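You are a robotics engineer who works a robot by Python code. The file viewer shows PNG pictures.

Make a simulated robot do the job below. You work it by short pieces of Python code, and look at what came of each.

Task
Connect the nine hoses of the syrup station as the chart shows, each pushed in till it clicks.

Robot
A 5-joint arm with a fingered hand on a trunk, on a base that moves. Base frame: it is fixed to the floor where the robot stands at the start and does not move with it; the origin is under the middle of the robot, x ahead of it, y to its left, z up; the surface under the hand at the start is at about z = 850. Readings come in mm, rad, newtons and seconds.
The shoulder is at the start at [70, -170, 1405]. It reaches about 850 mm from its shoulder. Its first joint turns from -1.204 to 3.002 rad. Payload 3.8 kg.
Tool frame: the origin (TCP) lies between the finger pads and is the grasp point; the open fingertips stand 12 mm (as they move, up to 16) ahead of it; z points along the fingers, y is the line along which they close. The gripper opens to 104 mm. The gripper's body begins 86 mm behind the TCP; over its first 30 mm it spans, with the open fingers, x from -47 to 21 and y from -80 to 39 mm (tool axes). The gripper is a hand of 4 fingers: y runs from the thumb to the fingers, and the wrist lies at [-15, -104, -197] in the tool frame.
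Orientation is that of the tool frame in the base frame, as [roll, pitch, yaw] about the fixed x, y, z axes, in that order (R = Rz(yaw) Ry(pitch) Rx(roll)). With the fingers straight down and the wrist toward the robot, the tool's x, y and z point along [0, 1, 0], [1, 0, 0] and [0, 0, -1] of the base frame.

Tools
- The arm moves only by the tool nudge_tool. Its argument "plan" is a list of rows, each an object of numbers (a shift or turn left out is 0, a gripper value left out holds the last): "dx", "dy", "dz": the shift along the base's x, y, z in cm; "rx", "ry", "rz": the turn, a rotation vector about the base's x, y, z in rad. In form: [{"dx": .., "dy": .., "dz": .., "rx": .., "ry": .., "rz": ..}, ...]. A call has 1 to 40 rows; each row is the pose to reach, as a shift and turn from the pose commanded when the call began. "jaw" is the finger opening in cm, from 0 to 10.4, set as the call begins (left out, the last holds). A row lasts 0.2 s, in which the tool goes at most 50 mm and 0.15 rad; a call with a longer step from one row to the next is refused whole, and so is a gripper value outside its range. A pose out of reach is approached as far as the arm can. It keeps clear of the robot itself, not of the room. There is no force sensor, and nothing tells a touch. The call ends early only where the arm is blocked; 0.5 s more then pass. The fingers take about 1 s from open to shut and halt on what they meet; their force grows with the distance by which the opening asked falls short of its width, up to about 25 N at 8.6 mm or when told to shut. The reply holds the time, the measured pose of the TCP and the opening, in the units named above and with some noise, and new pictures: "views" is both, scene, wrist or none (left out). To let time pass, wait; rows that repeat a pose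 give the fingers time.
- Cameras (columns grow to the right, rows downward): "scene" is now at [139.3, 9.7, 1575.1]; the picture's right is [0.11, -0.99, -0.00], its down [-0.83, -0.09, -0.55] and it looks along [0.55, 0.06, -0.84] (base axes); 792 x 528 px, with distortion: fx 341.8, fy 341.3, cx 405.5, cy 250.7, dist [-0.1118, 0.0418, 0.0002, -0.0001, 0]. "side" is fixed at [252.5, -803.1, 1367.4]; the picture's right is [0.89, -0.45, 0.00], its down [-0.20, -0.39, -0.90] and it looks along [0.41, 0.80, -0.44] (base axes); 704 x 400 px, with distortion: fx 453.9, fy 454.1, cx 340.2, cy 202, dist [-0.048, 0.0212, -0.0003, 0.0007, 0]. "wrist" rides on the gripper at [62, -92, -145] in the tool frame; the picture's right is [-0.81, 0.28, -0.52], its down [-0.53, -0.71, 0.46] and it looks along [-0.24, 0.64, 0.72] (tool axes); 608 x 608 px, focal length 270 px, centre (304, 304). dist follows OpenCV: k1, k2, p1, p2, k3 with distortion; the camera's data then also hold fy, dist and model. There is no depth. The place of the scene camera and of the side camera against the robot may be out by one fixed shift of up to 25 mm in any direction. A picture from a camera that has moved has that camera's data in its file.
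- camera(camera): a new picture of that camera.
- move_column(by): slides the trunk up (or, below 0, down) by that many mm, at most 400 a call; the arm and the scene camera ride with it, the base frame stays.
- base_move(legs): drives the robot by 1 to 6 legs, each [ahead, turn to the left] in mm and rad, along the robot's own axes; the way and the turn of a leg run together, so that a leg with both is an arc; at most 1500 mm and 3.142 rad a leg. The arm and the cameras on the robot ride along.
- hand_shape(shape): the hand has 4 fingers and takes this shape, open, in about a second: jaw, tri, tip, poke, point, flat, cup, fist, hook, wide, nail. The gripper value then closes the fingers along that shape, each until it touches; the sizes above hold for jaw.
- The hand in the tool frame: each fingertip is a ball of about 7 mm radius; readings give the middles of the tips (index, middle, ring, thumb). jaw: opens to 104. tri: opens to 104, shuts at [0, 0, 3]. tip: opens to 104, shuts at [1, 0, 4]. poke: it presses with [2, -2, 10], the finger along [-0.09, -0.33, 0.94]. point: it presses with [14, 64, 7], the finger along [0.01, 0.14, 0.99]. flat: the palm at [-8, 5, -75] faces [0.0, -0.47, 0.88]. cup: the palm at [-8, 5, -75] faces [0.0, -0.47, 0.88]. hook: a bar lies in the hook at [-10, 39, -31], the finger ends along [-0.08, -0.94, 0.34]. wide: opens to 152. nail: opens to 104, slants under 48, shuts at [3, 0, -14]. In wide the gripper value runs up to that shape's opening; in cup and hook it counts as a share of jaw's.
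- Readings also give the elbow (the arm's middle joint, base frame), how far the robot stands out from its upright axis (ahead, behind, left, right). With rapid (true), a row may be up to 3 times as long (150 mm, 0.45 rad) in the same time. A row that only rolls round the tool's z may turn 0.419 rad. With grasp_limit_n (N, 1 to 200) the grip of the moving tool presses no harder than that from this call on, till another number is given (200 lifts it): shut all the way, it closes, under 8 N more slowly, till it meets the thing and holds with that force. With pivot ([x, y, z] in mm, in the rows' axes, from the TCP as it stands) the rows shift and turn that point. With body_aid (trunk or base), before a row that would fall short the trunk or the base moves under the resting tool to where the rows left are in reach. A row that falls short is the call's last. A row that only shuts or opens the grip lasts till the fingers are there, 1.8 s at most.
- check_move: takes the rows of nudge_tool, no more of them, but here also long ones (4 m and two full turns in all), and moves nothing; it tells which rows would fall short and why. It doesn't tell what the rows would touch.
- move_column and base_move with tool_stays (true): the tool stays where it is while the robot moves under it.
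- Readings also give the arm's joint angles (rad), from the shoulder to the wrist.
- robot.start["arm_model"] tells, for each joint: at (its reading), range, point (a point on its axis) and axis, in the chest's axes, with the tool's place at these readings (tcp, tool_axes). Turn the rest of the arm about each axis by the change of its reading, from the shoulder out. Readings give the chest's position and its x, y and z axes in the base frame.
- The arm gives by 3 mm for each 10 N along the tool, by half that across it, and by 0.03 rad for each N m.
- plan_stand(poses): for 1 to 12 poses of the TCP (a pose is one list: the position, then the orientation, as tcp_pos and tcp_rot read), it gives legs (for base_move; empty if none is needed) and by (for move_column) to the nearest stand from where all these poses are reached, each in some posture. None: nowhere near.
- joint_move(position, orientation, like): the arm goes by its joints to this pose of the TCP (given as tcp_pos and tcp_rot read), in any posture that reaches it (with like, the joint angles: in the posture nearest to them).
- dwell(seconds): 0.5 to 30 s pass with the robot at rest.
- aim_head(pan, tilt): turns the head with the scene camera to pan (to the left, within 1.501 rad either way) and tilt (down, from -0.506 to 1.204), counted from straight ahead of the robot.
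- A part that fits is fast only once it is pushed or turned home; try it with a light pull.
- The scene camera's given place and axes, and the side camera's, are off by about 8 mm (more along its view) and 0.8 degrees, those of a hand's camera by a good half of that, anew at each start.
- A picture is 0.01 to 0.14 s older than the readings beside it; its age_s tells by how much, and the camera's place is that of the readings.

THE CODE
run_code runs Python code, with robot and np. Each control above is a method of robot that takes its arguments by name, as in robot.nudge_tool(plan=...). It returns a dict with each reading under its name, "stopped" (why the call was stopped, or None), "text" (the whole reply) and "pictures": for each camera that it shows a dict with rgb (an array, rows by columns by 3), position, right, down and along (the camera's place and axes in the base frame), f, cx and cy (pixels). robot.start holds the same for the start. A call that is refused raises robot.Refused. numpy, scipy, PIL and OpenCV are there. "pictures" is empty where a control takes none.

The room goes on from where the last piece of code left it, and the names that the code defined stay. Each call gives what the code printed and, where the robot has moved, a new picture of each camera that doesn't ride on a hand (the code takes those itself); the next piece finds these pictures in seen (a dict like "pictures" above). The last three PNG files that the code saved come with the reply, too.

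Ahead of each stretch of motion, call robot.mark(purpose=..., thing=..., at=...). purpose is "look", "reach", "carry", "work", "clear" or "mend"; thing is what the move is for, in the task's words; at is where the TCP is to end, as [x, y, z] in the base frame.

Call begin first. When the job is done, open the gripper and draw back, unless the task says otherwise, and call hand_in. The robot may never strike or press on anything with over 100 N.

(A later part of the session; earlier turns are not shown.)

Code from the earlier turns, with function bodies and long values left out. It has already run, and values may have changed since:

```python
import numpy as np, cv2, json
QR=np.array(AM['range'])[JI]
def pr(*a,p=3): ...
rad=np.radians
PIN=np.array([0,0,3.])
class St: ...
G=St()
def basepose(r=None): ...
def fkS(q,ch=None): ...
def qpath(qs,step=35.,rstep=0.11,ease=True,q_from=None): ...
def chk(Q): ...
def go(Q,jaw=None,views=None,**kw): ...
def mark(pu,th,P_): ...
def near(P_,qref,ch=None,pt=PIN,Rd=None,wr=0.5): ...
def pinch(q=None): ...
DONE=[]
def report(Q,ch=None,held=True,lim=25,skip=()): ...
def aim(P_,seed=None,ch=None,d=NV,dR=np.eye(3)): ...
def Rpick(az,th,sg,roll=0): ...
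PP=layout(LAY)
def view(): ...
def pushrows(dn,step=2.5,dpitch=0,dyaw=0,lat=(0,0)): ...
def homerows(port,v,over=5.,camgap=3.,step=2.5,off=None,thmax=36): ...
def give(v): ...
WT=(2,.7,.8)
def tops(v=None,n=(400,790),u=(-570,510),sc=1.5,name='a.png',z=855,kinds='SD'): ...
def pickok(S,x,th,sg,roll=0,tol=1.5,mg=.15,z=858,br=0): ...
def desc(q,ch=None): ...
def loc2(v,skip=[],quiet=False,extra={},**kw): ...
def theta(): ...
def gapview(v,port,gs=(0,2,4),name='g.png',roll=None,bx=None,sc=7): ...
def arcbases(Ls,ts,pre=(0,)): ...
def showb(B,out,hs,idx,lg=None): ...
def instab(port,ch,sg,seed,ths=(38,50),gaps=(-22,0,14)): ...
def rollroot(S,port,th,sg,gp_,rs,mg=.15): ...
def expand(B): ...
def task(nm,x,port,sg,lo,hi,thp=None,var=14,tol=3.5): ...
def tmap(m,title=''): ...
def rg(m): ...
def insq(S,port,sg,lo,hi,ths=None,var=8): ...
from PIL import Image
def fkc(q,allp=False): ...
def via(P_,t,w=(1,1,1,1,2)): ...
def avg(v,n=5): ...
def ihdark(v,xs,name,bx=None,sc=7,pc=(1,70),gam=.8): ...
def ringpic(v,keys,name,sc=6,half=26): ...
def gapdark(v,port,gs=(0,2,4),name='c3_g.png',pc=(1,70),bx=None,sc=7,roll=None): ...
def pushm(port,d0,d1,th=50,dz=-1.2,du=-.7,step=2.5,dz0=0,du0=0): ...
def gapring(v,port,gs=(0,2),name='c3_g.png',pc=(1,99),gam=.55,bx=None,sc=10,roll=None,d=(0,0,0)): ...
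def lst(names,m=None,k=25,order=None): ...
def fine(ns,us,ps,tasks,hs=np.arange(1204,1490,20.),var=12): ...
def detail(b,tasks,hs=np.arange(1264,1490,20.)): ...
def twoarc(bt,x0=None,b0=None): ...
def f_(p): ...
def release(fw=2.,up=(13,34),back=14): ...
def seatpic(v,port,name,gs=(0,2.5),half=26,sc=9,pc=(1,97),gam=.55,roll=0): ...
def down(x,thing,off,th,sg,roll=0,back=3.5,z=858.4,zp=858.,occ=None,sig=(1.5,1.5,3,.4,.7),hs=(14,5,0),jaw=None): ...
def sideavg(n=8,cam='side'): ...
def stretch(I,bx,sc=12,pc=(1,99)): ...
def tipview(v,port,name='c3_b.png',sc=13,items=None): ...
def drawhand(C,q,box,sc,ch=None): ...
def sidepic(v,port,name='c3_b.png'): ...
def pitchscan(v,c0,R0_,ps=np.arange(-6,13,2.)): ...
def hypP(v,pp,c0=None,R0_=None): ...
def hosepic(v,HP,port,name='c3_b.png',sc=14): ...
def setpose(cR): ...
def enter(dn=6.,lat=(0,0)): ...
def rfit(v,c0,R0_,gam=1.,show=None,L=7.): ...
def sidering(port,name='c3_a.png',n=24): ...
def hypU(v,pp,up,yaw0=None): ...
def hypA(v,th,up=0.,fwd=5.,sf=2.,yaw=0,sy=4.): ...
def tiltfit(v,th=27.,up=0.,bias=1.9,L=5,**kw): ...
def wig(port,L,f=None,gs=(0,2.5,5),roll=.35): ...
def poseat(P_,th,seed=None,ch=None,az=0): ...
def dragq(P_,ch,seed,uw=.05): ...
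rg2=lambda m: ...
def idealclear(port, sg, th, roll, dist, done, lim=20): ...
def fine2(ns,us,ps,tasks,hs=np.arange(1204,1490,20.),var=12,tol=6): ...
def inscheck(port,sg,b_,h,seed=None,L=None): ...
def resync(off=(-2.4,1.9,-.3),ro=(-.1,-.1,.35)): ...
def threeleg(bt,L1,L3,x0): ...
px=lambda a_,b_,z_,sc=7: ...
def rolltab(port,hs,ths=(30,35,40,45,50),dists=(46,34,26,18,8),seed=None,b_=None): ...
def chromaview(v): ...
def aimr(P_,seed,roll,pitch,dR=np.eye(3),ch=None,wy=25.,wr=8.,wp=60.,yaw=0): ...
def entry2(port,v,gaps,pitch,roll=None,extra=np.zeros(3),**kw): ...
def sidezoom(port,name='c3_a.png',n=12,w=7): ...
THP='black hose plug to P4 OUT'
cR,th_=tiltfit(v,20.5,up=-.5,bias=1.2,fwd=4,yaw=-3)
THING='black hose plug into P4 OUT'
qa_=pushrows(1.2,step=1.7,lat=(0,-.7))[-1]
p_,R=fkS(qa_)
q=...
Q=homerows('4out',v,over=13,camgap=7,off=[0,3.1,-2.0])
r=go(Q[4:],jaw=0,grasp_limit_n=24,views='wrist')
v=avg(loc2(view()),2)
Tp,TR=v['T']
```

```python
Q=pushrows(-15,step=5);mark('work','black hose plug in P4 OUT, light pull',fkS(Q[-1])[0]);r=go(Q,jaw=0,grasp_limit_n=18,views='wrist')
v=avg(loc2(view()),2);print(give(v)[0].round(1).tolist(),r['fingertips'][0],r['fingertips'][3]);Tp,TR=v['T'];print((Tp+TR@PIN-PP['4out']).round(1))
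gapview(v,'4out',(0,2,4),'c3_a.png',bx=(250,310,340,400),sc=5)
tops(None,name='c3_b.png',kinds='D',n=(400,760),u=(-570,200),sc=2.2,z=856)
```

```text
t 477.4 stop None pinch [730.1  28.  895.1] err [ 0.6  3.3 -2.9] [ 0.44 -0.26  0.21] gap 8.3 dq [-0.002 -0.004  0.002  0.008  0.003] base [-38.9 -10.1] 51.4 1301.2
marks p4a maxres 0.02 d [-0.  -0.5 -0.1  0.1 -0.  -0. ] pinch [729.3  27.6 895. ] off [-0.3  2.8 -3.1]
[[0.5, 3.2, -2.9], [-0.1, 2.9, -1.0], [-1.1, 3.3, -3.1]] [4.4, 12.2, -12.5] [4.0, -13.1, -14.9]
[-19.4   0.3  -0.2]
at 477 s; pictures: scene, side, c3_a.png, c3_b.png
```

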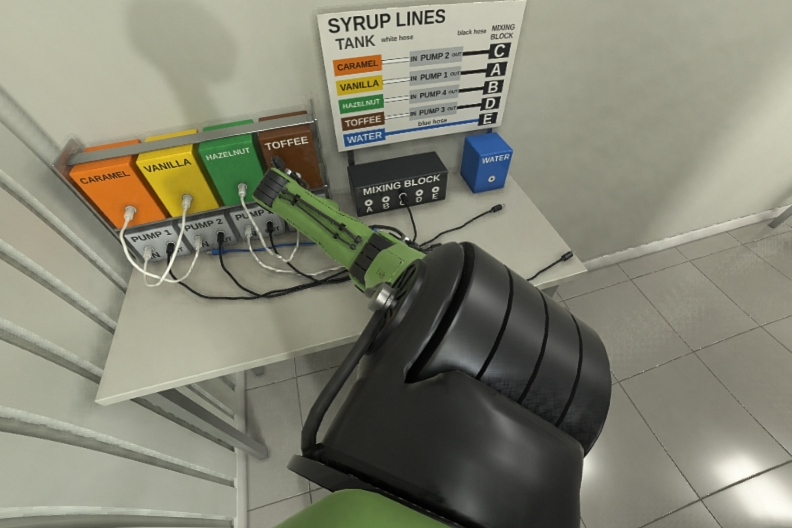

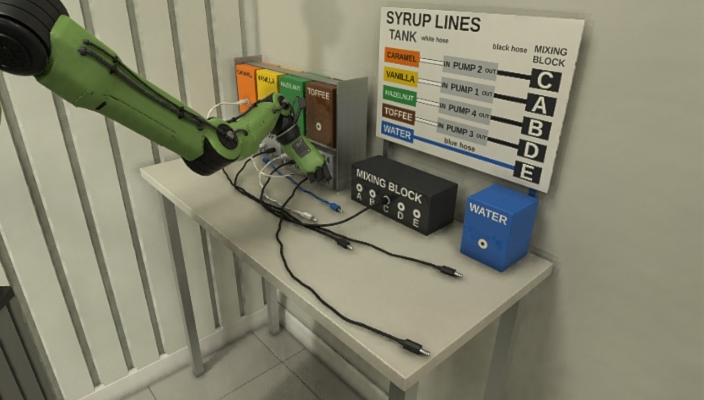

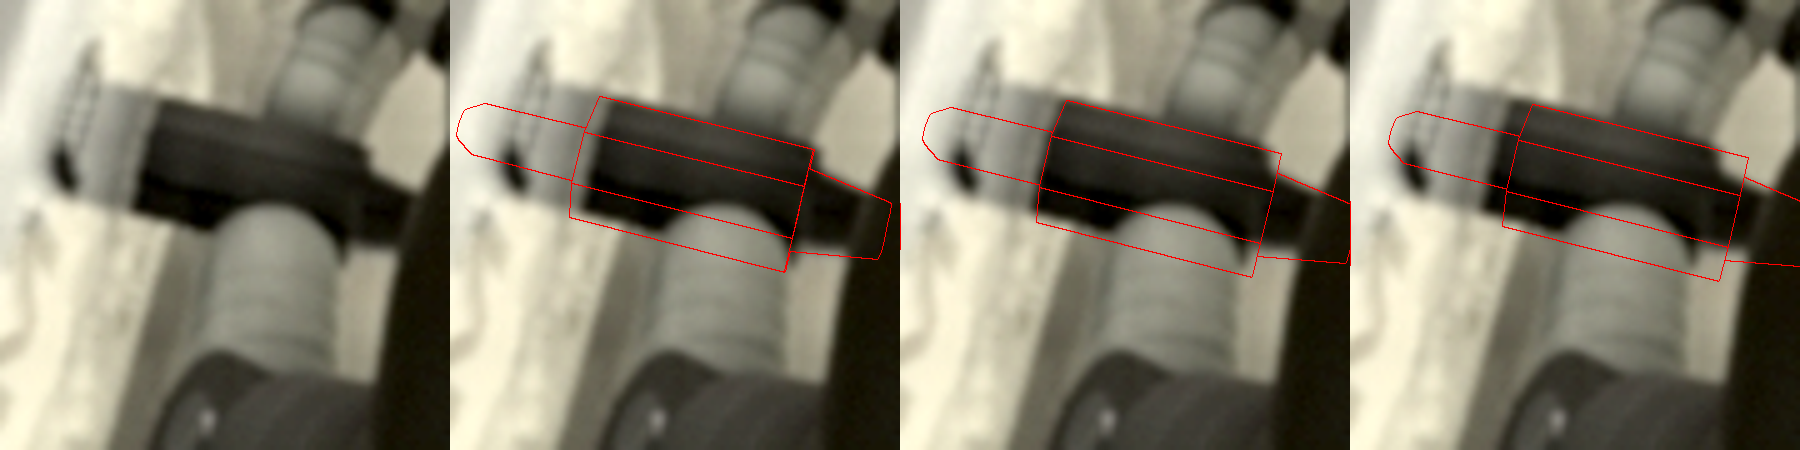

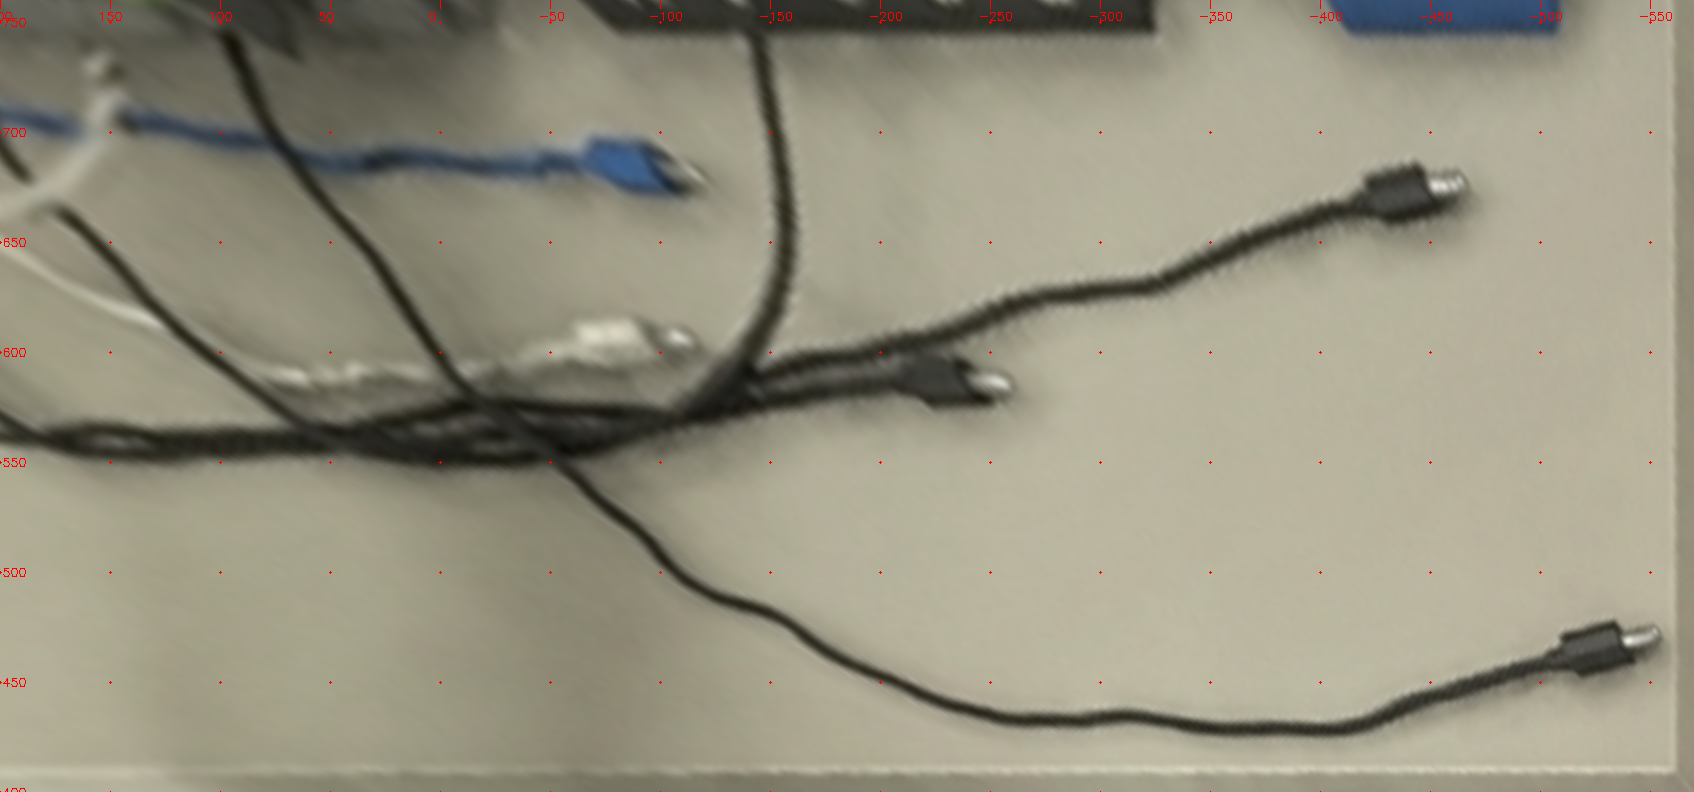

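```python
DONE.append('4out')
def ic(port,sg,th,roll,dist,done,lim=9):
    # roll: thumb-up positive (tool y inclination as in desc)
    Rw=Rpick(0,th,sg,0);r0=np.degrees(np.arcsin(-Rw[2,1]));return idealclear(port,sg,th,sg*(roll-r0),dist,done,lim)
for port,sg,done,rolls in (('D',-1,['C'],(-30,-20,-12,-5,5)),('B',-1,['C'],(0,10,18,25,35)),('A',-1,['B','C'],(10,18,25)),('E',1,['D','C'],(10,18,25,35)),('W',-1,[],(-20,0,20)),('E',-1,['D','C'],(-25,-15))):
    for ro in rolls:
        L_=((32,34),(50,16)) if sg<0 else ((24,33),(30,15))
        print(port,sg,ro,[ic(port,sg,th_,ro,d_,done) for th_,d_ in L_])
```

```text
D -1 -30 [[], [(4, 'block', 'rpip')]]
D -1 -20 [[], [(4, 'block', 'rpip')]]
D -1 -12 [[], [(4, 'block', 'rpip'), (6, 'C', 'imid')]]
D -1 -5 [[(7, 'C', 'idip')], [(2, 'C', 'imid'), (4, 'block', 'rpip')]]
D -1 5 [[(1, 'C', 'imid')], [(-4, 'C', 'imid'), (4, 'block', 'rpip')]]
B -1 0 [[(-1, 'C', 'tip2')], [(-5, 'C', 'tip2'), (4, 'block', 'rpip')]]
B -1 10 [[(2, 'C', 'tip2')], [(-2, 'C', 'tip2'), (4, 'block', 'rpip')]]
B -1 18 [[(6, 'C', 'tip2')], [(3, 'C', 'tip2'), (4, 'block', 'rpip')]]
B -1 25 [[], [(4, 'block', 'rpip'), (7, 'C', 'tip2')]]
B -1 35 [[], [(4, 'block', 'rpip')]]
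A -1 10 [[(2, 'B', 'tip2')], [(-2, 'B', 'tip2'), (5, 'block', 'rpip')]]
A -1 18 [[(6, 'B', 'tip2')], [(3, 'B', 'tip2'), (6, 'block', 'rpip')]]
A -1 25 [[], [(6, 'block', 'rdip'), (7, 'B', 'tip2')]]
E 1 10 [[(0, 'D', 'tip2')], [(-1, 'D', 'tip2'), (4, 'block', 'tip2')]]
E 1 18 [[(4, 'D', 'tip2')], [(3, 'D', 'tip2'), (4, 'block', 'tip2')]]
E 1 25 [[(8, 'D', 'tip2')], [(4, 'block', 'tip2'), (7, 'D', 'tip2')]]
E 1 35 [[], [(4, 'block', 'tip2')]]
W -1 -20 [[], [(4, 'water', 'rpip')]]
W -1 0 [[], [(4, 'water', 'rpip')]]
W -1 20 [[], [(4, 'water', 'rpip')]]
E -1 -25 [[], [(4, 'block', 'rpip')]]
E -1 -15 [[], [(4, 'block', 'rpip'), (7, 'D', 'idip')]]
at 477 s; pictures: none, as the robot has not moved
```

```python
import time
GB=np.array([[n_,u_,rad(p_),0] for n_ in range(-130,271,40) for u_ in range(-760,201,40) for p_ in range(0,121,4)]);HS=np.arange(1209,1490,20.)
GS=np.repeat(GB,len(HS),0);GS[:,3]=np.tile(HS,len(GB));print(len(GS))
def pick3(S,x,sg,th=None,tol=3.):
    ok,q,res=pickok(S,np.array(x,float),th or (48 if sg<0 else 28),sg,roll=-3 if sg<0 else 2,tol=tol,mg=.2);return ok&(q[:,2]>.55)
def ins3(S,port,sg,lo,hi,var=20):
    pts=((51,-22),(51,-5),(34,-3),(31,12)) if sg<0 else ((31,-25),(30,-10),(24,-3),(22,12));rs=np.arange(lo-14,hi+15,7.)*sg
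    R=np.full((len(S),4),np.nan);idx=np.arange(len(S))
    for j,(th_,g_) in enumerate(pts):
        ra,qa=rollroot(S[idx],port,th_,sg,g_,rs);R[idx,j]=ra;m=(ra>=lo-(4 if j==3 else 0))&(ra<=hi+(4 if j==3 else 0))&(qa[:,2]>.5);idx=idx[m]
    ok=np.zeros(len(S),bool);ok[idx]=np.ptp(R[idx],axis=1)<=var;return ok,R
t0=time.time();PK={};IN={}
for nm,x,sg in (('W1R',[603,-75,-83],-1),('K3R',[672,-440,-75],-1),('bR',[688,-88,-92],-1),('bL',[660,-100,100],1),('K4R',[466,-523,-75],-1),('K2R',[587,-232,-88],-1)): PK[nm]=pick3(GS,x,sg).reshape(len(GB),-1)
print(time.time()-t0,{k:int(a_.any(1).sum()) for k,a_ in PK.items()})
```

```text
127875
0.8767707347869873 {'W1R': 810, 'K3R': 1212, 'bR': 840, 'bL': 1462, 'K4R': 371, 'K2R': 928}
at 477 s; pictures: none, as the robot has not moved
```

```python
t0=time.time()
for port,sg,lo,hi in (('tof',-1,-30,35),('D',-1,-42,-13),('W',-1,-35,45),('E',1,21,45),('B',-1,22,50),('A',-1,22,50)):
    ok,R=ins3(GS,port,sg,lo,hi);IN[port]=(ok.reshape(len(GB),-1),R.reshape(len(GB),len(HS),4));print(port,int(IN[port][0].any(1).sum()),round(time.time()-t0))
```

```text
tof 1416 2
D 39 4
W 1309 6
E 905 7
B 945 9
A 946 11
at 477 s; pictures: none, as the robot has not moved
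```

```python
rg3=lambda m:('%d-%d'%(HS[m][0],HS[m][-1]) if m.any() else '-')
PAIR={'tof':'W1R','D':'K3R','W':'bR','E':'bL','B':'K4R','A':'K2R'}
both={p:PK[k].any(1)&IN[p][0].any(1) for p,k in PAIR.items()};same={p:(PK[k]&IN[p][0]).any(1) for p,k in PAIR.items()}
print({p:(int(both[p].sum()),int(same[p].sum())) for p in PAIR})
def show(m,ports,k=25):
    idx=np.nonzero(m)[0];print(len(idx),'bases for',ports)
    for i in idx[::max(1,len(idx)//k)]: print('  ',GB[i,:2],round(np.degrees(GB[i,2])),' | '.join('%s %s > %s %s'%(p,rg3(PK[PAIR[p]][i]),rg3(IN[p][0][i]),IN[p][1][i][IN[p][0][i]][0].round().astype(int) if IN[p][0][i].any() else '') for p in ports))
show(both['tof'],['tof'],30);show(IN['D'][0].any(1),['D'],40)
```

```text
{'tof': (169, 0), 'D': (0, 0), 'W': (0, 0), 'E': (165, 142), 'B': (6, 6), 'A': (85, 47)}
169 bases for ['tof']
   [ -90. -360.] 92 tof 1209-1229 > 1289-1289 [-10  -4 -22 -16]
   [ -90. -280.] 84 tof 1229-1229 > 1309-1329 [ -7   0 -17 -11]
   [ -90. -240.] 88 tof 1329-1329 > 1369-1369 [ 6 13 -5  2]
   [ -90. -120.] 88 tof 1389-1409 > 1429-1429 [23 29 11 17]
   [ -50. -400.] 108 tof 1349-1349 > 1369-1369 [ 6 12 -2  2]
   [ -50. -320.] 96 tof 1329-1349 > 1389-1429 [ 8 12  1  5]
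   [ -50. -280.] 100 tof 1409-1409 > 1429-1449 [17 20  8 12]
   [ -50. -240.] 100 tof 1429-1429 > 1449-1469 [22 25 13 15]
   [ -50. -200.] 96 tof 1429-1429 > 1469-1489 [22 25 11 13]
   [ -50. -160.] 88 tof 1389-1389 > 1469-1489 [19 22  7  9]
   [ -50. -120.] 76 tof 1309-1309 > 1429-1429 [11 15 -1  2]
   [-50. -80.] 68 tof 1269-1269 > 1389-1389 [ 7 12 -5  2]
   [-50. -80.] 88 tof 1409-1429 > 1489-1489 [29 32 17 19]
   [-50.   0.] 76 tof 1369-1369 > 1469-1469 [28 32 16 20]
   [ -10. -440.] 104 tof 1289-1289 > 1369-1409 [ 1  3 -6 -4]
   [ -10. -360.] 96 tof 1309-1309 > 1409-1469 [ 5  7 -4 -3]
   [ -10. -320.] 96 tof 1329-1349 > 1429-1489 [11 13  3  4]
   [ -10. -280.] 96 tof 1369-1389 > 1449-1489 [16 18  8 10]
   [ -10. -240.] 96 tof 1389-1409 > 1469-1489 [21 23 13 15]
   [ -10. -200.] 96 tof 1409-1429 > 1489-1489 [26 27 16 17]
   [ -10. -120.] 80 tof 1329-1349 > 1469-1489 [21 23 11 12]
   [-10. -40.] 68 tof 1289-1289 > 1449-1469 [16 20  5  7]
   [-10.   0.] 72 tof 1329-1349 > 1489-1489 [26 29 13 15]
   [  30. -480.] 112 tof 1329-1329 > 1409-1429 [ 4  6 -4 -2]
   [  30. -400.] 112 tof 1409-1409 > 1469-1489 [14 16  6  7]
   [  30. -320.] 100 tof 1369-1389 > 1469-1489 [17 18  8  9]
   [  30. -240.] 92 tof 1349-1369 > 1489-1489 [20 22 10 10]
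   [ 30. -40.] 72 tof 1309-1309 > 1489-1489 [26 28 14 15]
   [30. 80.] 52 tof 1249-1249 > 1429-1429 [13 18 -1  6]
   [  70. -520.] 116 tof 1329-1329 > 1409-1449 [ 4  5 -2 -1]
   [  70. -400.] 108 tof 1389-1409 > 1469-1489 [15 15  7  7]
   [ 110. -560.] 120 tof 1309-1309 > 1409-1449 [ 3  3 -3 -2]
   [ 110. -440.] 112 tof 1389-1409 > 1469-1489 [14 14  6  6]
   [ 150. -480.] 120 tof 1429-1429 > 1489-1489 [14 14  6  6]
39 bases for ['D']
   [ -10. -680.] 80 D - > 1209-1209 [-19 -17 -36 -36]
   [ -10. -640.] 76 D - > 1209-1209 [-20 -17 -37 -37]
   [ -10. -600.] 72 D - > 1209-1209 [-21 -18 -38 -38]
   [ -10. -480.] 64 D - > 1209-1229 [-17 -13 -31 -30]
   [ -10. -440.] 60 D - > 1209-1209 [-19 -15 -34 -33]
   [  30. -600.] 72 D - > 1209-1209 [-15 -13 -30 -31]
   [  30. -560.] 68 D - > 1209-1229 [-16 -14 -31 -32]
   [  30. -520.] 64 D - > 1209-1229 [-18 -16 -33 -33]
   [  30. -480.] 60 D - > 1209-1209 [-20 -17 -35 -36]
   [  30. -440.] 56 D - > 1209-1209 [-23 -19 -39 -39]
   [  70. -440.] 56 D - > 1209-1229 [-16 -14 -29 -29]
   [  70. -400.] 52 D - > 1209-1229 [-18 -15 -32 -32]
   [  70. -360.] 48 D - > 1209-1209 [-21 -17 -37 -36]
   [ 110. -480.] 56 D - > 1209-1209 [-19 -17 -36 -37]
   [ 150. -440.] 52 D - > 1209-1209 [-17 -15 -33 -34]
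   [ 150. -400.] 48 D - > 1209-1209 [-19 -18 -35 -35]
   [ 150. -360.] 44 D - > 1209-1209 [-22 -19 -37 -38]
   [150. 120.] 28 D - > 1269-1269 [-23 -33 -13 -16]
   [150. 160.] 28 D - > 1209-1209 [-34 -42 -22 -25]
   [ 190. -400.] 48 D - > 1209-1209 [-15 -14 -30 -31]
   [ 190. -360.] 44 D - > 1209-1229 [-17 -15 -30 -30]
   [ 190. -320.] 40 D - > 1209-1209 [-18 -15 -30 -29]
   [ 190. -280.] 36 D - > 1209-1209 [-18 -15 -31 -28]
   [ 190. -240.] 32 D - > 1209-1209 [-20 -15 -35 -29]
   [190. 120.] 28 D - > 1289-1289 [-33 -40 -21 -23]
   [190. 160.] 28 D - > 1269-1269 [-27 -32 -19 -20]
   [ 230. -320.] 40 D - > 1229-1229 [-15 -13 -29 -29]
   [230.  80.] 32 D - > 1369-1369 [-27 -31 -15 -16]
   [230. 120.] 24 D - > 1309-1309 [-29 -37 -17 -19]
   [230. 120.] 28 D - > 1329-1329 [-28 -34 -18 -19]
   [230. 160.] 20 D - > 1269-1269 [-26 -35 -17 -20]
   [230. 160.] 24 D - > 1289-1289 [-27 -33 -18 -20]
   [230. 200.] 20 D - > 1249-1249 [-22 -28 -15 -17]
   [230. 200.] 24 D - > 1269-1269 [-21 -26 -14 -16]
   [270.  80.] 28 D - > 1369-1369 [-30 -36 -16 -17]
   [270. 120.] 24 D - > 1329-1329 [-34 -40 -21 -22]
   [270. 120.] 28 D - > 1349-1349 [-30 -35 -20 -21]
   [270. 160.] 20 D - > 1289-1289 [-33 -40 -21 -23]
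   [270. 160.] 24 D - > 1329-1329 [-21 -26 -14 -15]
at 477 s; pictures: none, as the robot has not moved
```

```python
HS=np.arange(1049,1490,20.);GB=np.array([[n_,u_,rad(p_),0] for n_ in range(-130,271,40) for u_ in range(-880,121,40) for p_ in range(0,133,4)])
GS=np.repeat(GB,len(HS),0);GS[:,3]=np.tile(HS,len(GB))
# elbow height as a function of the two shoulder joints
g0=np.linspace(-1.2,3,85);g1=np.linspace(-.4,2.6,61);EL=np.array([[fkc(np.array([a_,b_,1,0,0]),True)[2][2] for b_ in g1] for a_ in g0])
from scipy.interpolate import RegularGridInterpolator as RGI
ELI=RGI((g0,g1),EL,bounds_error=False,fill_value=0.)
def elbok(S,q):
    e=ELI(q[:,:2]);c,s=np.cos(S[:,2]),np.sin(S[:,2]);n_=S[:,0]+c*e[:,0]-s*e[:,1];z=S[:,3]+e[:,2];return z>=np.where(n_>340,965,930)
def pick3(S,x,sg,th=None,tol=3.):
    ok,q,res=pickok(S,np.array(x,float),th or (48 if sg<0 else 28),sg,roll=-3 if sg<0 else 2,tol=tol,mg=.2);return ok&(q[:,2]>.55)&elbok(S,q)
def ins3(S,port,sg,lo,hi,var=20):
    pts=((51,-22),(51,-5),(34,-3),(31,12)) if sg<0 else ((31,-25),(30,-10),(24,-3),(22,12));rs=np.arange(lo-14,hi+15,7.)*sg
    R=np.full((len(S),4),np.nan);idx=np.arange(len(S))
    for j,(th_,g_) in enumerate(pts):
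        ra,qa=rollroot(S[idx],port,th_,sg,g_,rs);R[idx,j]=ra;m=(ra>=lo-(4 if j==3 else 0))&(ra<=hi+(4 if j==3 else 0))&(qa[:,2]>.5)&elbok(S[idx],qa);idx=idx[m]
    ok=np.zeros(len(S),bool);ok[idx]=np.ptp(R[idx],axis=1)<=var;return ok,R
PX={'W1R':([603,-75,-83],-1),'K3R':([672,-440,-75],-1),'bR':([688,-88,-92],-1),'bL':([660,-100,100],1),'K4R':([466,-523,-75],-1),'K2R':([587,-232,-88],-1)}
for nm,(x,sg) in PX.items(): PK[nm]=pick3(GS,x,sg).reshape(len(GB),-1)
for port,sg,lo,hi in (('tof',-1,-30,35),('D',-1,-45,-14),('W',-1,-35,45),('E',1,21,45),('B',-1,22,50),('A',-1,22,50)):
    ok,R=ins3(GS,port,sg,lo,hi);IN[port]=(ok.reshape(len(GB),-1),R.reshape(len(GB),len(HS),4))
both={p:PK[k].any(1)&IN[p][0].any(1) for p,k in PAIR.items()};same={p:(PK[k]&IN[p][0]).any(1) for p,k in PAIR.items()}
print({p:(int(IN[p][0].any(1).sum()),int(both[p].sum()),int(same[p].sum())) for p in PAIR})
def omap(m,title):
    print(title,' cols n=',list(range(-130,271,80)))
    for ub in range(120,-881,-80):
        l=[('%3d-%3d'%tuple(np.degrees(GB[k][:,2])[[0,-1]].round()) if k.any() else '   .   ') for nb in range(-130,271,80) for k in [m&(GB[:,0]==nb)&(GB[:,1]==ub)]]
        if any(s.strip()!='.' for s in l): print('%5d'%ub,' '.join(l))
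for p,k in PAIR.items():
    if p=='tof': continue
    omap(PK[k].any(1),'pick '+k);omap(IN[p][0].any(1),'ins '+p)
```

```text
{'tof': (1527, 177, 0), 'D': (97, 34, 15), 'W': (1776, 0, 0), 'E': (985, 173, 150), 'B': (1020, 24, 15), 'A': (1037, 85, 47)}
pick K3R  cols n= [-130, -50, 30, 110, 190, 270]
  120    .     36- 44  20- 28   0- 16   0-  4    .   
   40  12- 12   0- 44   0- 28   0- 16   0-  4    .   
  -40  16- 64  12- 48   8- 28   8- 20   4-  8    .   
 -120  28- 68  24- 52  20- 36  16- 28    .       .   
 -200  36- 80  32- 64  32- 52  28- 32    .       .   
 -280  44- 80  40-100  40- 60  44- 44    .       .   
 -360  52- 80  52-104  48-116  64-132    .       .   
 -440  60- 84  60-100  64-116  76-132 128-132    .   
 -520  68- 84  68- 96  72-112  84-120 100-124 124-132
 -600  76- 92  76- 96  80-108  92-116 104-120 120-124
 -680  88- 92  84-100  88-108 100-116 108-120 120-124
 -760  96- 96  92-100  96-108 104-116 112-124 120-124
 -840    .    104-104 104-108 108-116 116-120 124-128
ins D  cols n= [-130, -50, 30, 110, 190, 270]
  120    .       .       .     32- 32    .     24- 28
 -280    .       .       .     36- 36  36- 36    .   
 -360    .       .     48- 48  44- 44  44- 44    .   
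 -440    .     60- 60  56- 56    .       .       .   
 -520    .     68- 68  64- 64    .       .       .   
 -600    .     72- 76  72- 72    .       .       .   
 -680    .     80- 84  80- 80    .       .       .   
 -760    .     92- 96  84- 88    .       .       .   
 -840    .       .     96-100    .       .       .   
pick bR  cols n= [-130, -50, 30, 110, 190, 270]
  120  48- 64  44- 76  40- 88  44-108  52-124 132-132
   40  56- 68  52- 76  52- 88  60-104  72-116 120-120
  -40  64- 76  60- 80  64- 92  72-100  84-104 100-116
 -120  72- 80  68- 84  72- 92  80-100  92-104 104-112
 -200  80- 84  76- 88  80- 96  88-104  96-104 108-108
 -280    .     84- 92  88- 96  92-100 100-108 108-112
 -360    .     92- 96  96-100 100-104 104-112 112-112
 -440    .       .    104-104 108-108 108-112 116-116
 -520    .       .    112-112    .       .       .   
ins W  cols n= [-130, -50, 30, 110, 190, 270]
  -40    .       .       .       .     24- 32  28- 28
 -120    .       .       .     36- 36  24- 36  20- 36
 -200    .       .     48- 48    .       .       .   
 -360    .       .      0-  0   0-  0   0- 44   4- 36
 -440    .      8-  8   4- 76   4- 60   4- 48   8- 40
 -520    .     16- 88   8- 88  12- 68  12- 60  20- 44
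 -600    .     24-100  16-108  16- 92  24- 60  28- 44
 -680    .     36-104  24-120  24-116  28- 96  36- 48
 -760    .     56-104  28-120  32-132  32-120  40-124
 -840    .     80-104  36-120  36-132  40-132  44-132
pick bL  cols n= [-130, -50, 30, 110, 190, 270]
  120    .     48- 56  40- 60  32- 56  20- 48  16- 40
   40  64- 64  52- 68  44- 64  32- 56  28- 48  20- 40
  -40  72- 72  52- 72  48- 64  36- 56  32- 48  32- 44
 -120  72- 76  56- 76  52- 72  48- 60  44- 52  40- 44
 -200  72- 84  68- 84  60- 72  56- 60  40- 52  28- 44
 -280  80- 92  76- 92  68- 80  20- 68  24- 64  32- 32
 -360  96-100  20-100  24- 84  28- 80  64- 80    .   
 -440    .     28-112  44-100  60- 96  76- 92    .   
 -520    .     44- 56  56-120  68-112  84-108  92-108
 -600    .     60- 68  68- 84  76-128  88-124  96-124
 -680    .     80- 80  76- 88  84-108  92-132 100-132
 -760    .       .     88- 92  92-104 100-120 104-132
 -840    .       .       .    104-104 104-116 112-128
ins E  cols n= [-130, -50, 30, 110, 190, 270]
  120    .       .      0-  4   0-  4   0-  0    .   
   40    .     12- 16   0- 16   0- 12   0- 12   0-  8
  -40    .      8- 24   0- 24   0- 24   0- 20   0- 24
 -120  40- 40   4- 32   0- 32   0- 32   0- 32   0- 32
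 -200  36- 44  12- 40  12- 40  12- 40  12- 44  16- 36
 -280  40- 52  20- 48  20- 48  24- 48  28- 44  32- 40
 -360  44- 60  28- 52  32- 56  32- 52  40- 44    .   
 -440  56- 72  40- 60  40- 60  44- 52    .       .   
 -520    .     48- 68  48- 64    .       .       .   
 -600    .     60- 80  56- 72    .       .       .   
 -680    .     80- 80  68- 76    .       .       .   
 -760    .       .     80- 80    .       .       .   
pick K4R  cols n= [-130, -50, 30, 110, 190, 270]
  120  20- 28   8- 16   0-  8   0-  0    .       .   
   40   8- 20   0-  8   0-  0    .       .       .   
  -40   0- 20   0-  8   0-  0    .       .       .   
 -120   8- 24   4- 12   0-  0    .       .       .   
 -200  20- 32  16- 20    .       .       .       .   
 -280  28- 40    .       .       .       .       .   
 -360  36- 52    .       .       .       .       .   
 -440  52- 68    .       .       .       .       .   
 -520  68-124 120-132    .       .       .       .   
 -600  80-116  92-124 116-132 128-132    .       .   
 -680  88-116 100-116 112-124 128-132    .       .   
 -760  92-116 104-116 112-120 124-128    .       .   
 -840 100-112 108-120 116-124 124-128    .       .   
ins B  cols n= [-130, -50, 30, 110, 190, 270]
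  -40    .      0-  0   0-  4   0-  8   0- 28   0- 36
 -120    .      4- 16   0- 76   0- 36   4- 44   8- 40
 -200    .     12- 32   8- 96   8- 72  12- 48  20- 40
 -280    .     20-100  16-116  16- 96  20- 52  28- 28
 -360    .     32- 52  20-116  32-112  92-108    .   
 -440    .     48- 60  40-120  56-132 104-116 108-120
 -520    .       .     56- 72  68-132 124-132 116-128
 -600    .       .     68- 80  76- 84    .       .   
 -680    .       .       .     84- 92  92- 92    .   
 -760    .       .       .       .     96-104 104-104
 -840    .       .       .       .    108-108 116-120
pick K2R  cols n= [-130, -50, 30, 110, 190, 270]
  120  28- 76  24- 52  20- 36  24- 24    .       .   
   40  36- 80  32- 84  28- 48    .       .       .   
  -40  44- 84  40-100  48-124    .       .       .   
 -120  48- 84  52-100  64-116 116-128    .       .   
 -200  60- 88  64- 96  76-104  88-112 116-124 132-132
 -280  68- 92  76-100  84-104  96-108 112-116 124-128
 -360  76- 92  84-100  92-104 100-108 112-116    .   
 -440  84- 96  92-100  96-108 104-112 112-116    .   
 -520  92-100  96-104 104-108 108-112 116-116    .   
 -600 104-104 104-108 108-112 112-116 120-120 124-124
 -680    .    112-112 116-116    .       .       .   
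ins A  cols n= [-130, -50, 30, 110, 190, 270]
   40    .       .       .      0-  0   0-  0   0- 36
  -40    .      4- 12   0- 68   0- 28   0- 48   4- 40
 -120    .      8- 28   8- 80   8- 44  12- 44  16- 40
 -200    .     16- 40  12-108  12- 76  20- 48  24- 36
 -280    .     28- 52  20-116  20-108    .       .   
 -360    .     40- 60  32-120  48-124  96-116    .   
 -440    .     64- 64  48- 72  64-132 112-124 112-124
 -520    .       .     60- 80  72- 80    .       .   
 -600    .       .     72- 92  80- 88  88- 88    .   
 -680    .       .       .     88-100  96-100    .   
 -760    .       .       .       .    104-104 108-112
 -840    .       .       .       .       .    116-120
at 477 s; pictures: none, as the robot has not moved
```

```python
show(both['D'],['D'],34);show(both['B'],['B'],24);show(both['A'],['A'],30);show(both['E'],['E'],30);show(both['A']&IN['B'][0].any(1),['A','B'],15)
```

```text
-24]
   [ -10. -720.] 88 D 1189-1189 > 1129-1149 [-17 -15 -25 -23]
   [ -10. -440.] 60 D 1189-1189 > 1189-1209 [-18 -14 -31 -29]
   [ -10. -400.] 56 D 1189-1189 > 1169-1189 [-19 -14 -31 -28]
   [ -10. -360.] 52 D 1189-1189 > 1149-1149 [-20 -14 -33 -28]
   [  30. -880.] 108 D 1209-1229 > 1129-1149 [-17 -15 -24 -22]
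   [  30. -360.] 48 D 1149-1149 > 1129-1149 [-24 -20 -35 -30]
   [  30. -320.] 44 D 1149-1149 > 1109-1109 [-26 -19 -37 -30]
   [  70. -320.] 44 D 1149-1149 > 1169-1169 [-20 -15 -31 -27]
   [  70. -280.] 40 D 1149-1169 > 1149-1149 [-20 -14 -31 -22]
24 bases for ['B']
   [ -90. -320.] 44 B 1229-1229 > 1109-1169 [46 47 42 42]
   [ -90. -280.] 36 B 1209-1209 > 1109-1149 [45 45 41 41]
   [ -50. -200.] 16 B 1129-1149 > 1149-1209 [41 40 37 37]
   [ -50. -200.] 20 B 1169-1169 > 1169-1249 [43 42 39 38]
   [ -50. -160.] 8 B 1169-1169 > 1089-1129 [41 40 37 37]
   [ -50. -160.] 12 B 1149-1169 > 1129-1209 [43 42 38 38]
   [ -50. -160.] 16 B 1169-1169 > 1149-1249 [45 44 40 39]
   [ -50. -120.] 4 B 1169-1189 > 1069-1109 [43 42 39 38]
   [ -50. -120.] 8 B 1169-1189 > 1109-1209 [45 44 40 39]
   [ -50. -120.] 12 B 1169-1189 > 1129-1249 [46 46 41 40]
   [-50. -80.] 4 B 1189-1249 > 1089-1189 [47 46 41 40]
   [-50. -80.] 8 B 1169-1229 > 1129-1229 [48 48 42 41]
   [-50. -40.] 0 B 1229-1309 > 1069-1129 [49 48 43 42]
   [ -10. -160.] 8 B 1149-1149 > 1169-1309 [39 38 35 34]
   [ -10. -120.] 0 B 1189-1189 > 1269-1269 [41 40 36 34]
   [ -10. -120.] 4 B 1149-1189 > 1169-1289 [41 40 36 35]
   [ -10. -120.] 8 B 1149-1169 > 1169-1329 [43 43 38 37]
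   [-10. -80.] 0 B 1189-1229 > 1149-1289 [43 43 38 37]
   [-10. -80.] 4 B 1169-1209 > 1169-1309 [45 45 40 39]
   [-10. -40.] 0 B 1209-1269 > 1149-1309 [47 47 41 40]
   [-10. -40.] 4 B 1189-1229 > 1169-1309 [49 49 43 42]
   [  30. -120.] 0 B 1149-1169 > 1349-1369 [40 40 34 33]
   [ 30. -80.] 0 B 1149-1189 > 1209-1369 [42 42 36 35]
   [ 30. -40.] 0 B 1189-1209 > 1209-1389 [46 46 40 39]
85 bases for ['A']
   [ -10. -280.] 104 A 1489-1489 > 1429-1429 [36 38 23 23]
   [ -10. -240.] 104 A 1489-1489 > 1429-1449 [40 42 27 27]
   [ -10. -200.] 92 A 1449-1449 > 1429-1429 [37 40 23 23]
   [ -10. -200.] 100 A 1489-1489 > 1449-1449 [41 43 24 25]
   [ -10. -160.] 84 A 1409-1429 > 1409-1409 [37 39 23 23]
   [ -10. -160.] 92 A 1449-1469 > 1429-1429 [42 44 27 27]
   [ -10. -160.] 100 A 1469-1489 > 1449-1449 [44 47 27 28]
   [ -10. -120.] 80 A 1389-1409 > 1409-1409 [38 40 23 23]
   [ -10. -120.] 88 A 1429-1449 > 1429-1429 [43 45 27 27]
   [  30. -280.] 92 A 1409-1429 > 1409-1409 [34 35 22 22]
   [  30. -280.] 100 A 1469-1489 > 1449-1449 [37 39 24 23]
   [  30. -240.] 92 A 1429-1449 > 1429-1429 [38 39 24 24]
   [  30. -240.] 100 A 1469-1489 > 1449-1469 [41 43 28 27]
   [  30. -200.] 88 A 1409-1429 > 1429-1449 [39 41 25 25]
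   [  30. -200.] 96 A 1449-1469 > 1469-1469 [43 45 27 26]
   [  30. -200.] 104 A 1489-1489 > 1469-1489 [46 48 31 30]
   [  30. -160.] 88 A 1409-1429 > 1449-1449 [43 45 27 26]
   [  30. -120.] 80 A 1369-1389 > 1429-1429 [42 44 26 26]
   [  70. -320.] 100 A 1449-1469 > 1449-1449 [36 38 23 22]
   [  70. -280.] 92 A 1389-1409 > 1429-1429 [36 38 23 23]
   [  70. -280.] 100 A 1449-1469 > 1469-1489 [41 42 26 25]
   [  70. -240.] 88 A 1369-1389 > 1429-1449 [39 40 25 24]
   [  70. -240.] 96 A 1429-1449 > 1469-1469 [43 45 27 26]
   [  70. -240.] 104 A 1469-1489 > 1489-1489 [46 47 30 29]
   [  70. -200.] 84 A 1369-1369 > 1429-1429 [40 42 26 25]
   [  70. -200.] 92 A 1409-1429 > 1469-1469 [45 47 28 27]
   [  70. -160.] 76 A 1329-1329 > 1409-1409 [39 41 25 25]
   [  70. -160.] 84 A 1369-1369 > 1449-1449 [45 47 28 27]
   [  70. -120.] 72 A 1329-1329 > 1409-1409 [40 42 25 25]
   [ 110. -360.] 100 A 1429-1429 > 1429-1429 [34 35 22 22]
   [ 110. -360.] 108 A 1489-1489 > 1469-1489 [38 39 25 24]
   [ 110. -320.] 104 A 1449-1469 > 1469-1489 [41 42 27 26]
   [ 110. -280.] 96 A 1409-1409 > 1449-1469 [42 43 27 26]
   [ 110. -280.] 104 A 1449-1469 > 1489-1489 [46 47 30 28]
   [ 110. -240.] 96 A 1389-1409 > 1469-1469 [46 48 30 29]
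   [ 150. -400.] 112 A 1489-1489 > 1469-1489 [37 38 24 23]
   [ 150. -360.] 108 A 1449-1489 > 1469-1489 [40 41 26 25]
   [ 150. -320.] 104 A 1449-1449 > 1469-1469 [43 44 28 27]
   [ 150. -320.] 112 A 1489-1489 > 1489-1489 [45 46 31 30]
   [ 190. -440.] 112 A 1489-1489 > 1489-1489 [38 40 22 21]
   [ 190. -400.] 112 A 1469-1489 > 1469-1489 [39 40 26 24]
   [ 190. -360.] 116 A 1489-1489 > 1489-1489 [44 45 30 29]
   [ 230. -360.] 116 A 1489-1489 > 1489-1489 [46 47 31 30]
173 bases for ['E']
   [ -50. -680.] 80 E 1049-1069 > 1069-1069 [43 40 39 36]
   [ -50. -600.] 68 E 1209-1209 > 1129-1209 [37 35 33 31]
   [ -50. -520.] 56 E 1249-1269 > 1169-1289 [37 36 33 32]
   [ -10. -680.] 76 E 1109-1169 > 1149-1209 [37 35 33 31]
   [ -10. -600.] 60 E 1149-1169 > 1189-1309 [41 40 36 35]
   [ -10. -560.] 56 E 1169-1249 > 1209-1349 [40 39 36 34]
   [ -10. -520.] 52 E 1189-1309 > 1229-1369 [39 39 35 34]
   [ -10. -480.] 44 E 1209-1309 > 1209-1349 [43 42 39 38]
   [ -10. -480.] 64 E 1389-1389 > 1369-1409 [26 25 22 20]
   [ -10. -400.] 36 E 1189-1349 > 1229-1389 [42 41 38 37]
   [  30. -680.] 76 E 1149-1209 > 1229-1249 [33 31 28 26]
   [  30. -560.] 60 E 1229-1229 > 1269-1409 [36 35 31 29]
   [  30. -520.] 64 E 1249-1389 > 1329-1429 [27 26 23 21]
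   [  30. -480.] 64 E 1329-1429 > 1409-1409 [27 26 22 20]
   [  30. -440.] 60 E 1369-1429 > 1409-1469 [27 26 22 20]
   [  30. -400.] 52 E 1389-1449 > 1329-1489 [27 27 23 22]
   [  30. -360.] 40 E 1409-1429 > 1289-1469 [35 34 31 30]
   [  70. -440.] 56 E 1269-1409 > 1349-1469 [28 28 24 22]
   [  70. -400.] 52 E 1289-1469 > 1349-1489 [28 28 24 23]
   [  70. -360.] 44 E 1309-1469 > 1349-1489 [33 32 28 28]
   [  70. -320.] 32 E 1249-1469 > 1309-1489 [39 39 35 35]
   [  70. -320.] 52 E 1469-1489 > 1469-1489 [26 26 21 20]
   [ 110. -360.] 36 E 1329-1489 > 1329-1469 [41 41 37 37]
   [ 110. -320.] 28 E 1249-1489 > 1309-1389 [43 43 40 39]
   [ 110. -320.] 48 E 1349-1489 > 1389-1489 [26 26 22 21]
   [ 110. -280.] 48 E 1449-1489 > 1469-1489 [27 27 22 21]
   [ 150. -320.] 48 E 1309-1489 > 1389-1489 [28 28 23 22]
   [ 150. -280.] 40 E 1309-1489 > 1369-1489 [30 30 26 25]
   [ 190. -320.] 32 E 1469-1489 > 1349-1369 [44 44 40 40]
   [ 190. -280.] 44 E 1309-1489 > 1409-1469 [31 31 26 25]
   [ 190. -240.] 44 E 1309-1489 > 1429-1429 [27 27 22 22]
   [ 230. -280.] 36 E 1389-1489 > 1369-1489 [39 39 34 34]
   [ 230. -240.] 40 E 1309-1489 > 1389-1489 [31 31 26 26]
   [ 270. -240.] 24 E 1469-1489 > 1349-1389 [44 44 40 40]
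   [ 270. -200.] 32 E 1269-1489 > 1369-1489 [33 34 29 29]
46 bases for ['A', 'B']
   [ -10. -280.] 104 A 1489-1489 > 1429-1429 [36 38 23 23] | B - > 1429-1449 [41 42 27 28]
   [ -10. -200.] 88 A 1429-1429 > 1409-1409 [36 38 23 23] | B - > 1429-1429 [39 42 24 24]
   [ -10. -200.] 100 A 1489-1489 > 1449-1449 [41 43 24 25] | B - > 1449-1449 [45 47 28 28]
   [  30. -320.] 104 A 1489-1489 > 1449-1449 [35 36 22 22] | B - > 1449-1489 [40 41 27 26]
   [  30. -280.] 100 A 1469-1489 > 1449-1449 [37 39 24 23] | B - > 1469-1469 [42 43 26 25]
   [  30. -240.] 96 A 1449-1469 > 1449-1469 [39 41 25 24] | B - > 1469-1469 [44 45 27 26]
   [  30. -200.] 88 A 1409-1429 > 1429-1449 [39 41 25 25] | B - > 1449-1449 [44 45 27 27]
   [  70. -320.] 100 A 1449-1469 > 1449-1449 [36 38 23 22] | B - > 1469-1489 [41 42 26 25]
   [  70. -280.] 96 A 1429-1449 > 1449-1469 [39 40 25 24] | B - > 1469-1469 [44 45 28 27]
   [  70. -240.] 88 A 1369-1389 > 1429-1449 [39 40 25 24] | B - > 1449-1449 [44 45 28 27]
   [  70. -200.] 84 A 1369-1369 > 1429-1429 [40 42 26 25] | B - > 1449-1449 [46 47 29 28]
   [ 110. -360.] 108 A 1489-1489 > 1469-1489 [38 39 25 24] | B - > 1489-1489 [43 44 28 27]
   [ 110. -320.] 108 A 1489-1489 > 1489-1489 [43 44 28 27] | B - > 1489-1489 [47 48 32 31]
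   [ 150. -400.] 112 A 1489-1489 > 1469-1489 [37 38 24 23] | B - > 1489-1489 [42 43 28 27]
   [ 190. -440.] 112 A 1489-1489 > 1489-1489 [38 40 22 21] | B - > 1469-1489 [40 41 26 25]
   [ 230. -400.] 116 A 1489-1489 > 1489-1489 [43 44 28 27] | B - > 1489-1489 [47 48 32 30]
at 477 s; pictures: none, as the robot has not moved
```

```python
b0,h0=basepose();G.sg=-1;OFFp=np.array([-3.2,1.7,-1.2]);hs=np.arange(1289,1420,10.)
print('     ',' '.join('%5d'%h for h in hs))
for hd in (68,70,72,74,76):
    S_=np.array([[b0[0],b0[1],rad(hd),h_] for h_ in hs]);ok,q,res=pickok(S_,np.array([620,-75,-85.]),50,-1,roll=-3,tol=90);print('%4.0f '%hd,' '.join('%5.1f'%r_ if o else '    -' for r_,o in zip(res,ok)),q[ok][len(q[ok])//2].round(2))
for hd in (70,72,74,76):
    print('tof',hd);rolltab('tof',(1445,1460,1475,1488),ths=(26,32,40,51),seed=np.array([-.6,1.3,1.2,.1,.6]),b_=[b0[0],b0[1],hd])
G.sg=1
```

```text
1289  1299  1309  1319  1329  1339  1349  1359  1369  1379  1389  1399  1409  1419
  68   -5.1  -2.5  -0.1   2.2   4.3   6.3   8.1   9.9  11.6  13.2  14.8  16.3  17.7  19.2 [-0.37  0.83  1.39 -1.44  0.98]
  70   -9.3  -6.3  -3.7  -1.2   1.1   3.2   5.2   7.1   8.9  10.6  12.3  13.9  15.4  16.9 [-0.43  0.86  1.39 -1.44  1.04]
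  72  -13.5 -10.2  -7.2  -4.6  -2.1   0.2   2.3   4.3   6.3   8.1   9.8  11.5  13.1  14.7 [-0.49  0.89  1.4  -1.44  1.11]
  74  -17.7 -14.0 -10.7  -7.9  -5.2  -2.8  -0.5   1.6   3.6   5.6   7.4   9.2  10.8  12.5 [-0.55  0.92  1.4  -1.43  1.17]
  76  -21.9 -17.6 -14.1 -11.0  -8.2  -5.6  -3.2  -1.0   1.1   3.1   5.0   6.8   8.6  10.3 [-0.6   0.94  1.39 -1.42  1.23]
tof 70
1445  | th26:   3 -11 -20! -20! -21! | th32:  16   5  -1  -9 -20! | th40:  22  14  10   6   1 | th51:  25  22  20  18  15
1460  | th26: -11 -21! -21! -21! -21! | th32:   3  -5 -12 -20! -20! | th40:  12   7   4   0  -6 | th51:  21  18  16  14  11
1475  | th26: -21! -22! -22! -22! -22! | th32:  -5 -17 -20! -20! -20! | th40:   7   2  -1  -6 -18! | th51:  18  16  14  11   8
1488  | th26: -22! -22! -22! -22! -21! | th32: -13 -20! -20! -20! -20! | th40:   3  -2  -7 -16 -17! | th51:  16  13  11   9   5
tof 72
1445  | th26:  15!   4  -7 -16! -17! | th32:  19!  19  21!  22!  22! | th40:  25!  24!  26!  26!  26! | th51:  33  33!  33!  33!  32!
1460  | th26:   1 -14 -17! -18! -18! | th32:  11   4  -1  -9 -17! | th40:  18  13  10   7   2 | th51:  25  23  21  19  16
1475  | th26: -12 -18! -18! -18! -18! | th32:   3  -4 -14 -17! -17! | th40:  12   8   5   1  -5 | th51:  22  20  18  16  13
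1488  | th26: -19! -19! -19! -18! -18! | th32:  -4 -17 -17! -17! -17! | th40:   8   4   1  -4 -14! | th51:  20  18  16  14  10
tof 74
1445  | th26:  17!  17!   7  -5 -13! | th32:  20!  20!  21!  21!  22! | th40:  27!  26!  26!  26!  26! | th51:  35!  34!  32  28  25
1460  | th26:  11   0 -14 -14! -14! | th32:  22!  12   7   1 -13 | th40:  26  19  16  13   8 | th51:  29  27  25  23  21
1475  | th26:  -1 -15! -15! -15! -15! | th32:   9   3  -2 -14 -14! | th40:  17  13  10   7   2 | th51:  26  23  22  20  17
1488  | th26: -16 -16! -16! -15! -15! | th32:   3  -4 -14! -14! -14! | th40:  13   9   6   3  -4 | th51:  23  21  19  18  15
tof 76
1445  | th26:  18!  18!  19!   8 -10! | th32:  20!  21!  21!  21!  12 | th40:  28!  27!  26!  26!  23 | th51:  37!  36!  35!  34!  30
1460  | th26:  19!  10   2 -11! -11! | th32:  22!  20  14   8   0 | th40:  27!  27!  22  18  14 | th51:  34  31  29  27  25
1475  | th26:   7  -3 -12! -12! -12! | th32:  15   9   5  -1 -11! | th40:  21  18  15  12   8 | th51:  29  27  25  24  21
1488  | th26:  -2 -13! -13! -13! -12! | th32:   9   3  -2 -11! -11! | th40:  17  13  11   8   3 | th51:  27  24  23  21  19
at 477 s; pictures: none, as the robot has not moved
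```

```python
import inspect
print(G.sg,theta(),G.q,DONE,basepose())
Qa=release(fw=3.5,up=(13,30),back=10)
for q in Qa: print(desc(q))
report(Qa,held=False,skip=['4out'])
print(chk(Qa))
print(OFFp,WT,QR)
```

```text
1 28.404603579889883 [ 0.48  0.64  1.1  -1.59  2.43] ['2out', '1in', '1out', '2in', 'car', 'van', 'C', '3in', '3out', '4in', 'haz', '4out'] (array([-38.9 , -10.13,   0.9 ]), np.float64(1301.2))
q [ 0.5   0.64  1.08 -1.58  2.42] pinch [733.  25. 898.] az 0 el 0 roll 16 cam [ 726.   77. 1070.] wrist [ 635.   84. 1074.] elbow [ 392.  -66. 1076.]
q [ 0.5   0.64  1.08 -1.58  2.42] pinch [733.  25. 898.] az 0 el 0 roll 16 cam [ 726.   77. 1070.] wrist [ 635.   84. 1074.] elbow [ 392.  -66. 1076.]
q [ 0.48  0.65  1.13 -1.62  2.42] pinch [730.  22. 909.] az 0 el 0 roll 15 cam [ 723.   77. 1081.] wrist [ 632.   84. 1084.] elbow [ 393.  -71. 1076.]
q [ 0.47  0.66  1.18 -1.67  2.42] pinch [726.  20. 920.] az 0 el 0 roll 14 cam [ 718.   77. 1091.] wrist [ 627.   85. 1094.] elbow [ 392.  -75. 1076.]
q [ 0.46  0.67  1.24 -1.72  2.43] pinch [720.  20. 930.] az 0 el 0 roll 14 cam [ 712.   79. 1100.] wrist [ 621.   88. 1103.] elbow [ 391.  -79. 1075.]
clear rack/tip2:7@0 rack/cam:7@1 rack/itip:9@1 rack/ttip:9@1 4in/tip2:10@0 rack/idip:12@1 rack/imid:16@1 rack/ipip:22@0 rack/tmid:23@1 | margin 0.28
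every row is in reach
[-3.2  1.7 -1.2] (2, 0.7, 0.8) [[-1.15  2.97]
 [-0.4   2.57]
 [ 0.03  2.51]
 [-2.01  2.01]
 [-3.    3.  ]]
at 477 s; pictures: scene, side
```

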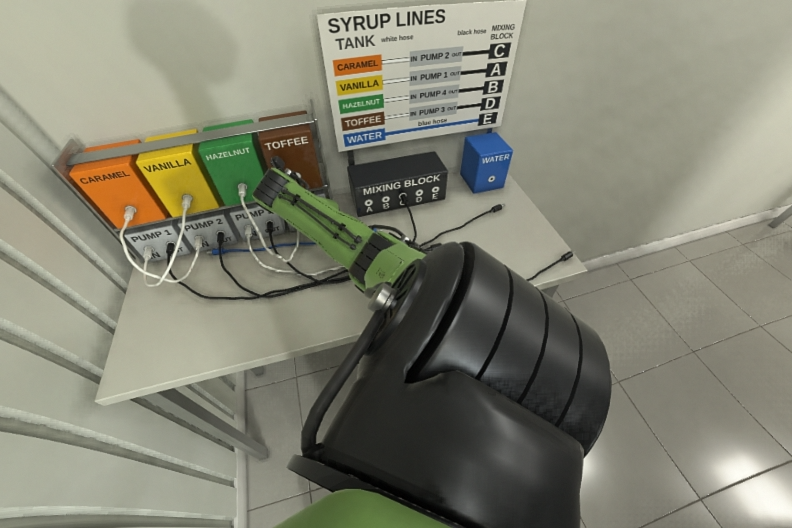

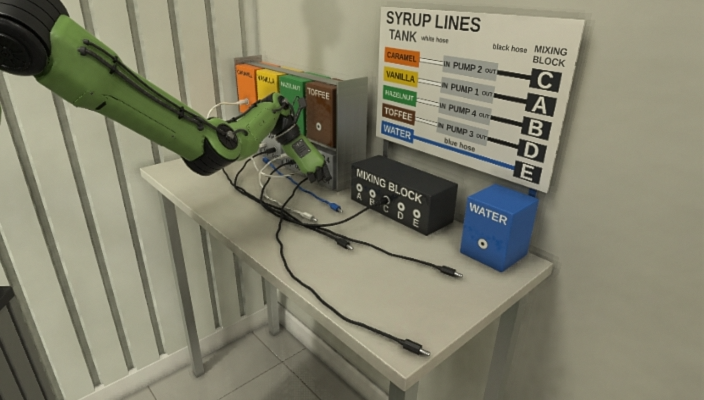

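```python
q3=near(pinch(Qa[-1])+[-28,-14,22],Qa[-1],wr=1)
Q=np.array(list(Qa)+list(qpath([q3],q_from=Qa[-1],step=22,ease=False)))
report(Q,held=False,skip=['4out'])
mark('clear','black hose plug in PUMP 4 OUT',fkS(Q[-1])[0]);r=go(Q,jaw=2.3,grasp_limit_n=200,views='wrist')
v=avg(loc2(view()),2);Image.fromarray(v['C']['rgb']).resize((912,912)).save('c3_a.png')
```

```text
clear rack/tip2:7@0 rack/cam:7@1 rack/itip:9@1 rack/ttip:9@1 4in/tip2:10@0 rack/idip:12@1 rack/imid:16@1 rack/ipip:22@0 rack/tmid:23@1 | margin 0.13
t 479.4 stop None pinch [688.    9.1 949.8] err [-3.5  2.8 -2.3] [ 0.25 -0.15  0.36] gap 24.4 dq [-0.01  -0.003  0.016  0.     0.008] base [-38.9 -10.1] 51.4 1301.2
marks A B p4a p4b p4m maxres 0.13 d [-0.2  0.7  0.1 -0.3 -0.1 -0. ] pinch [687.9   9.5 949.8] off [-3.7  3.1 -2.2]
at 479 s; pictures: scene, side, c3_a.png
```

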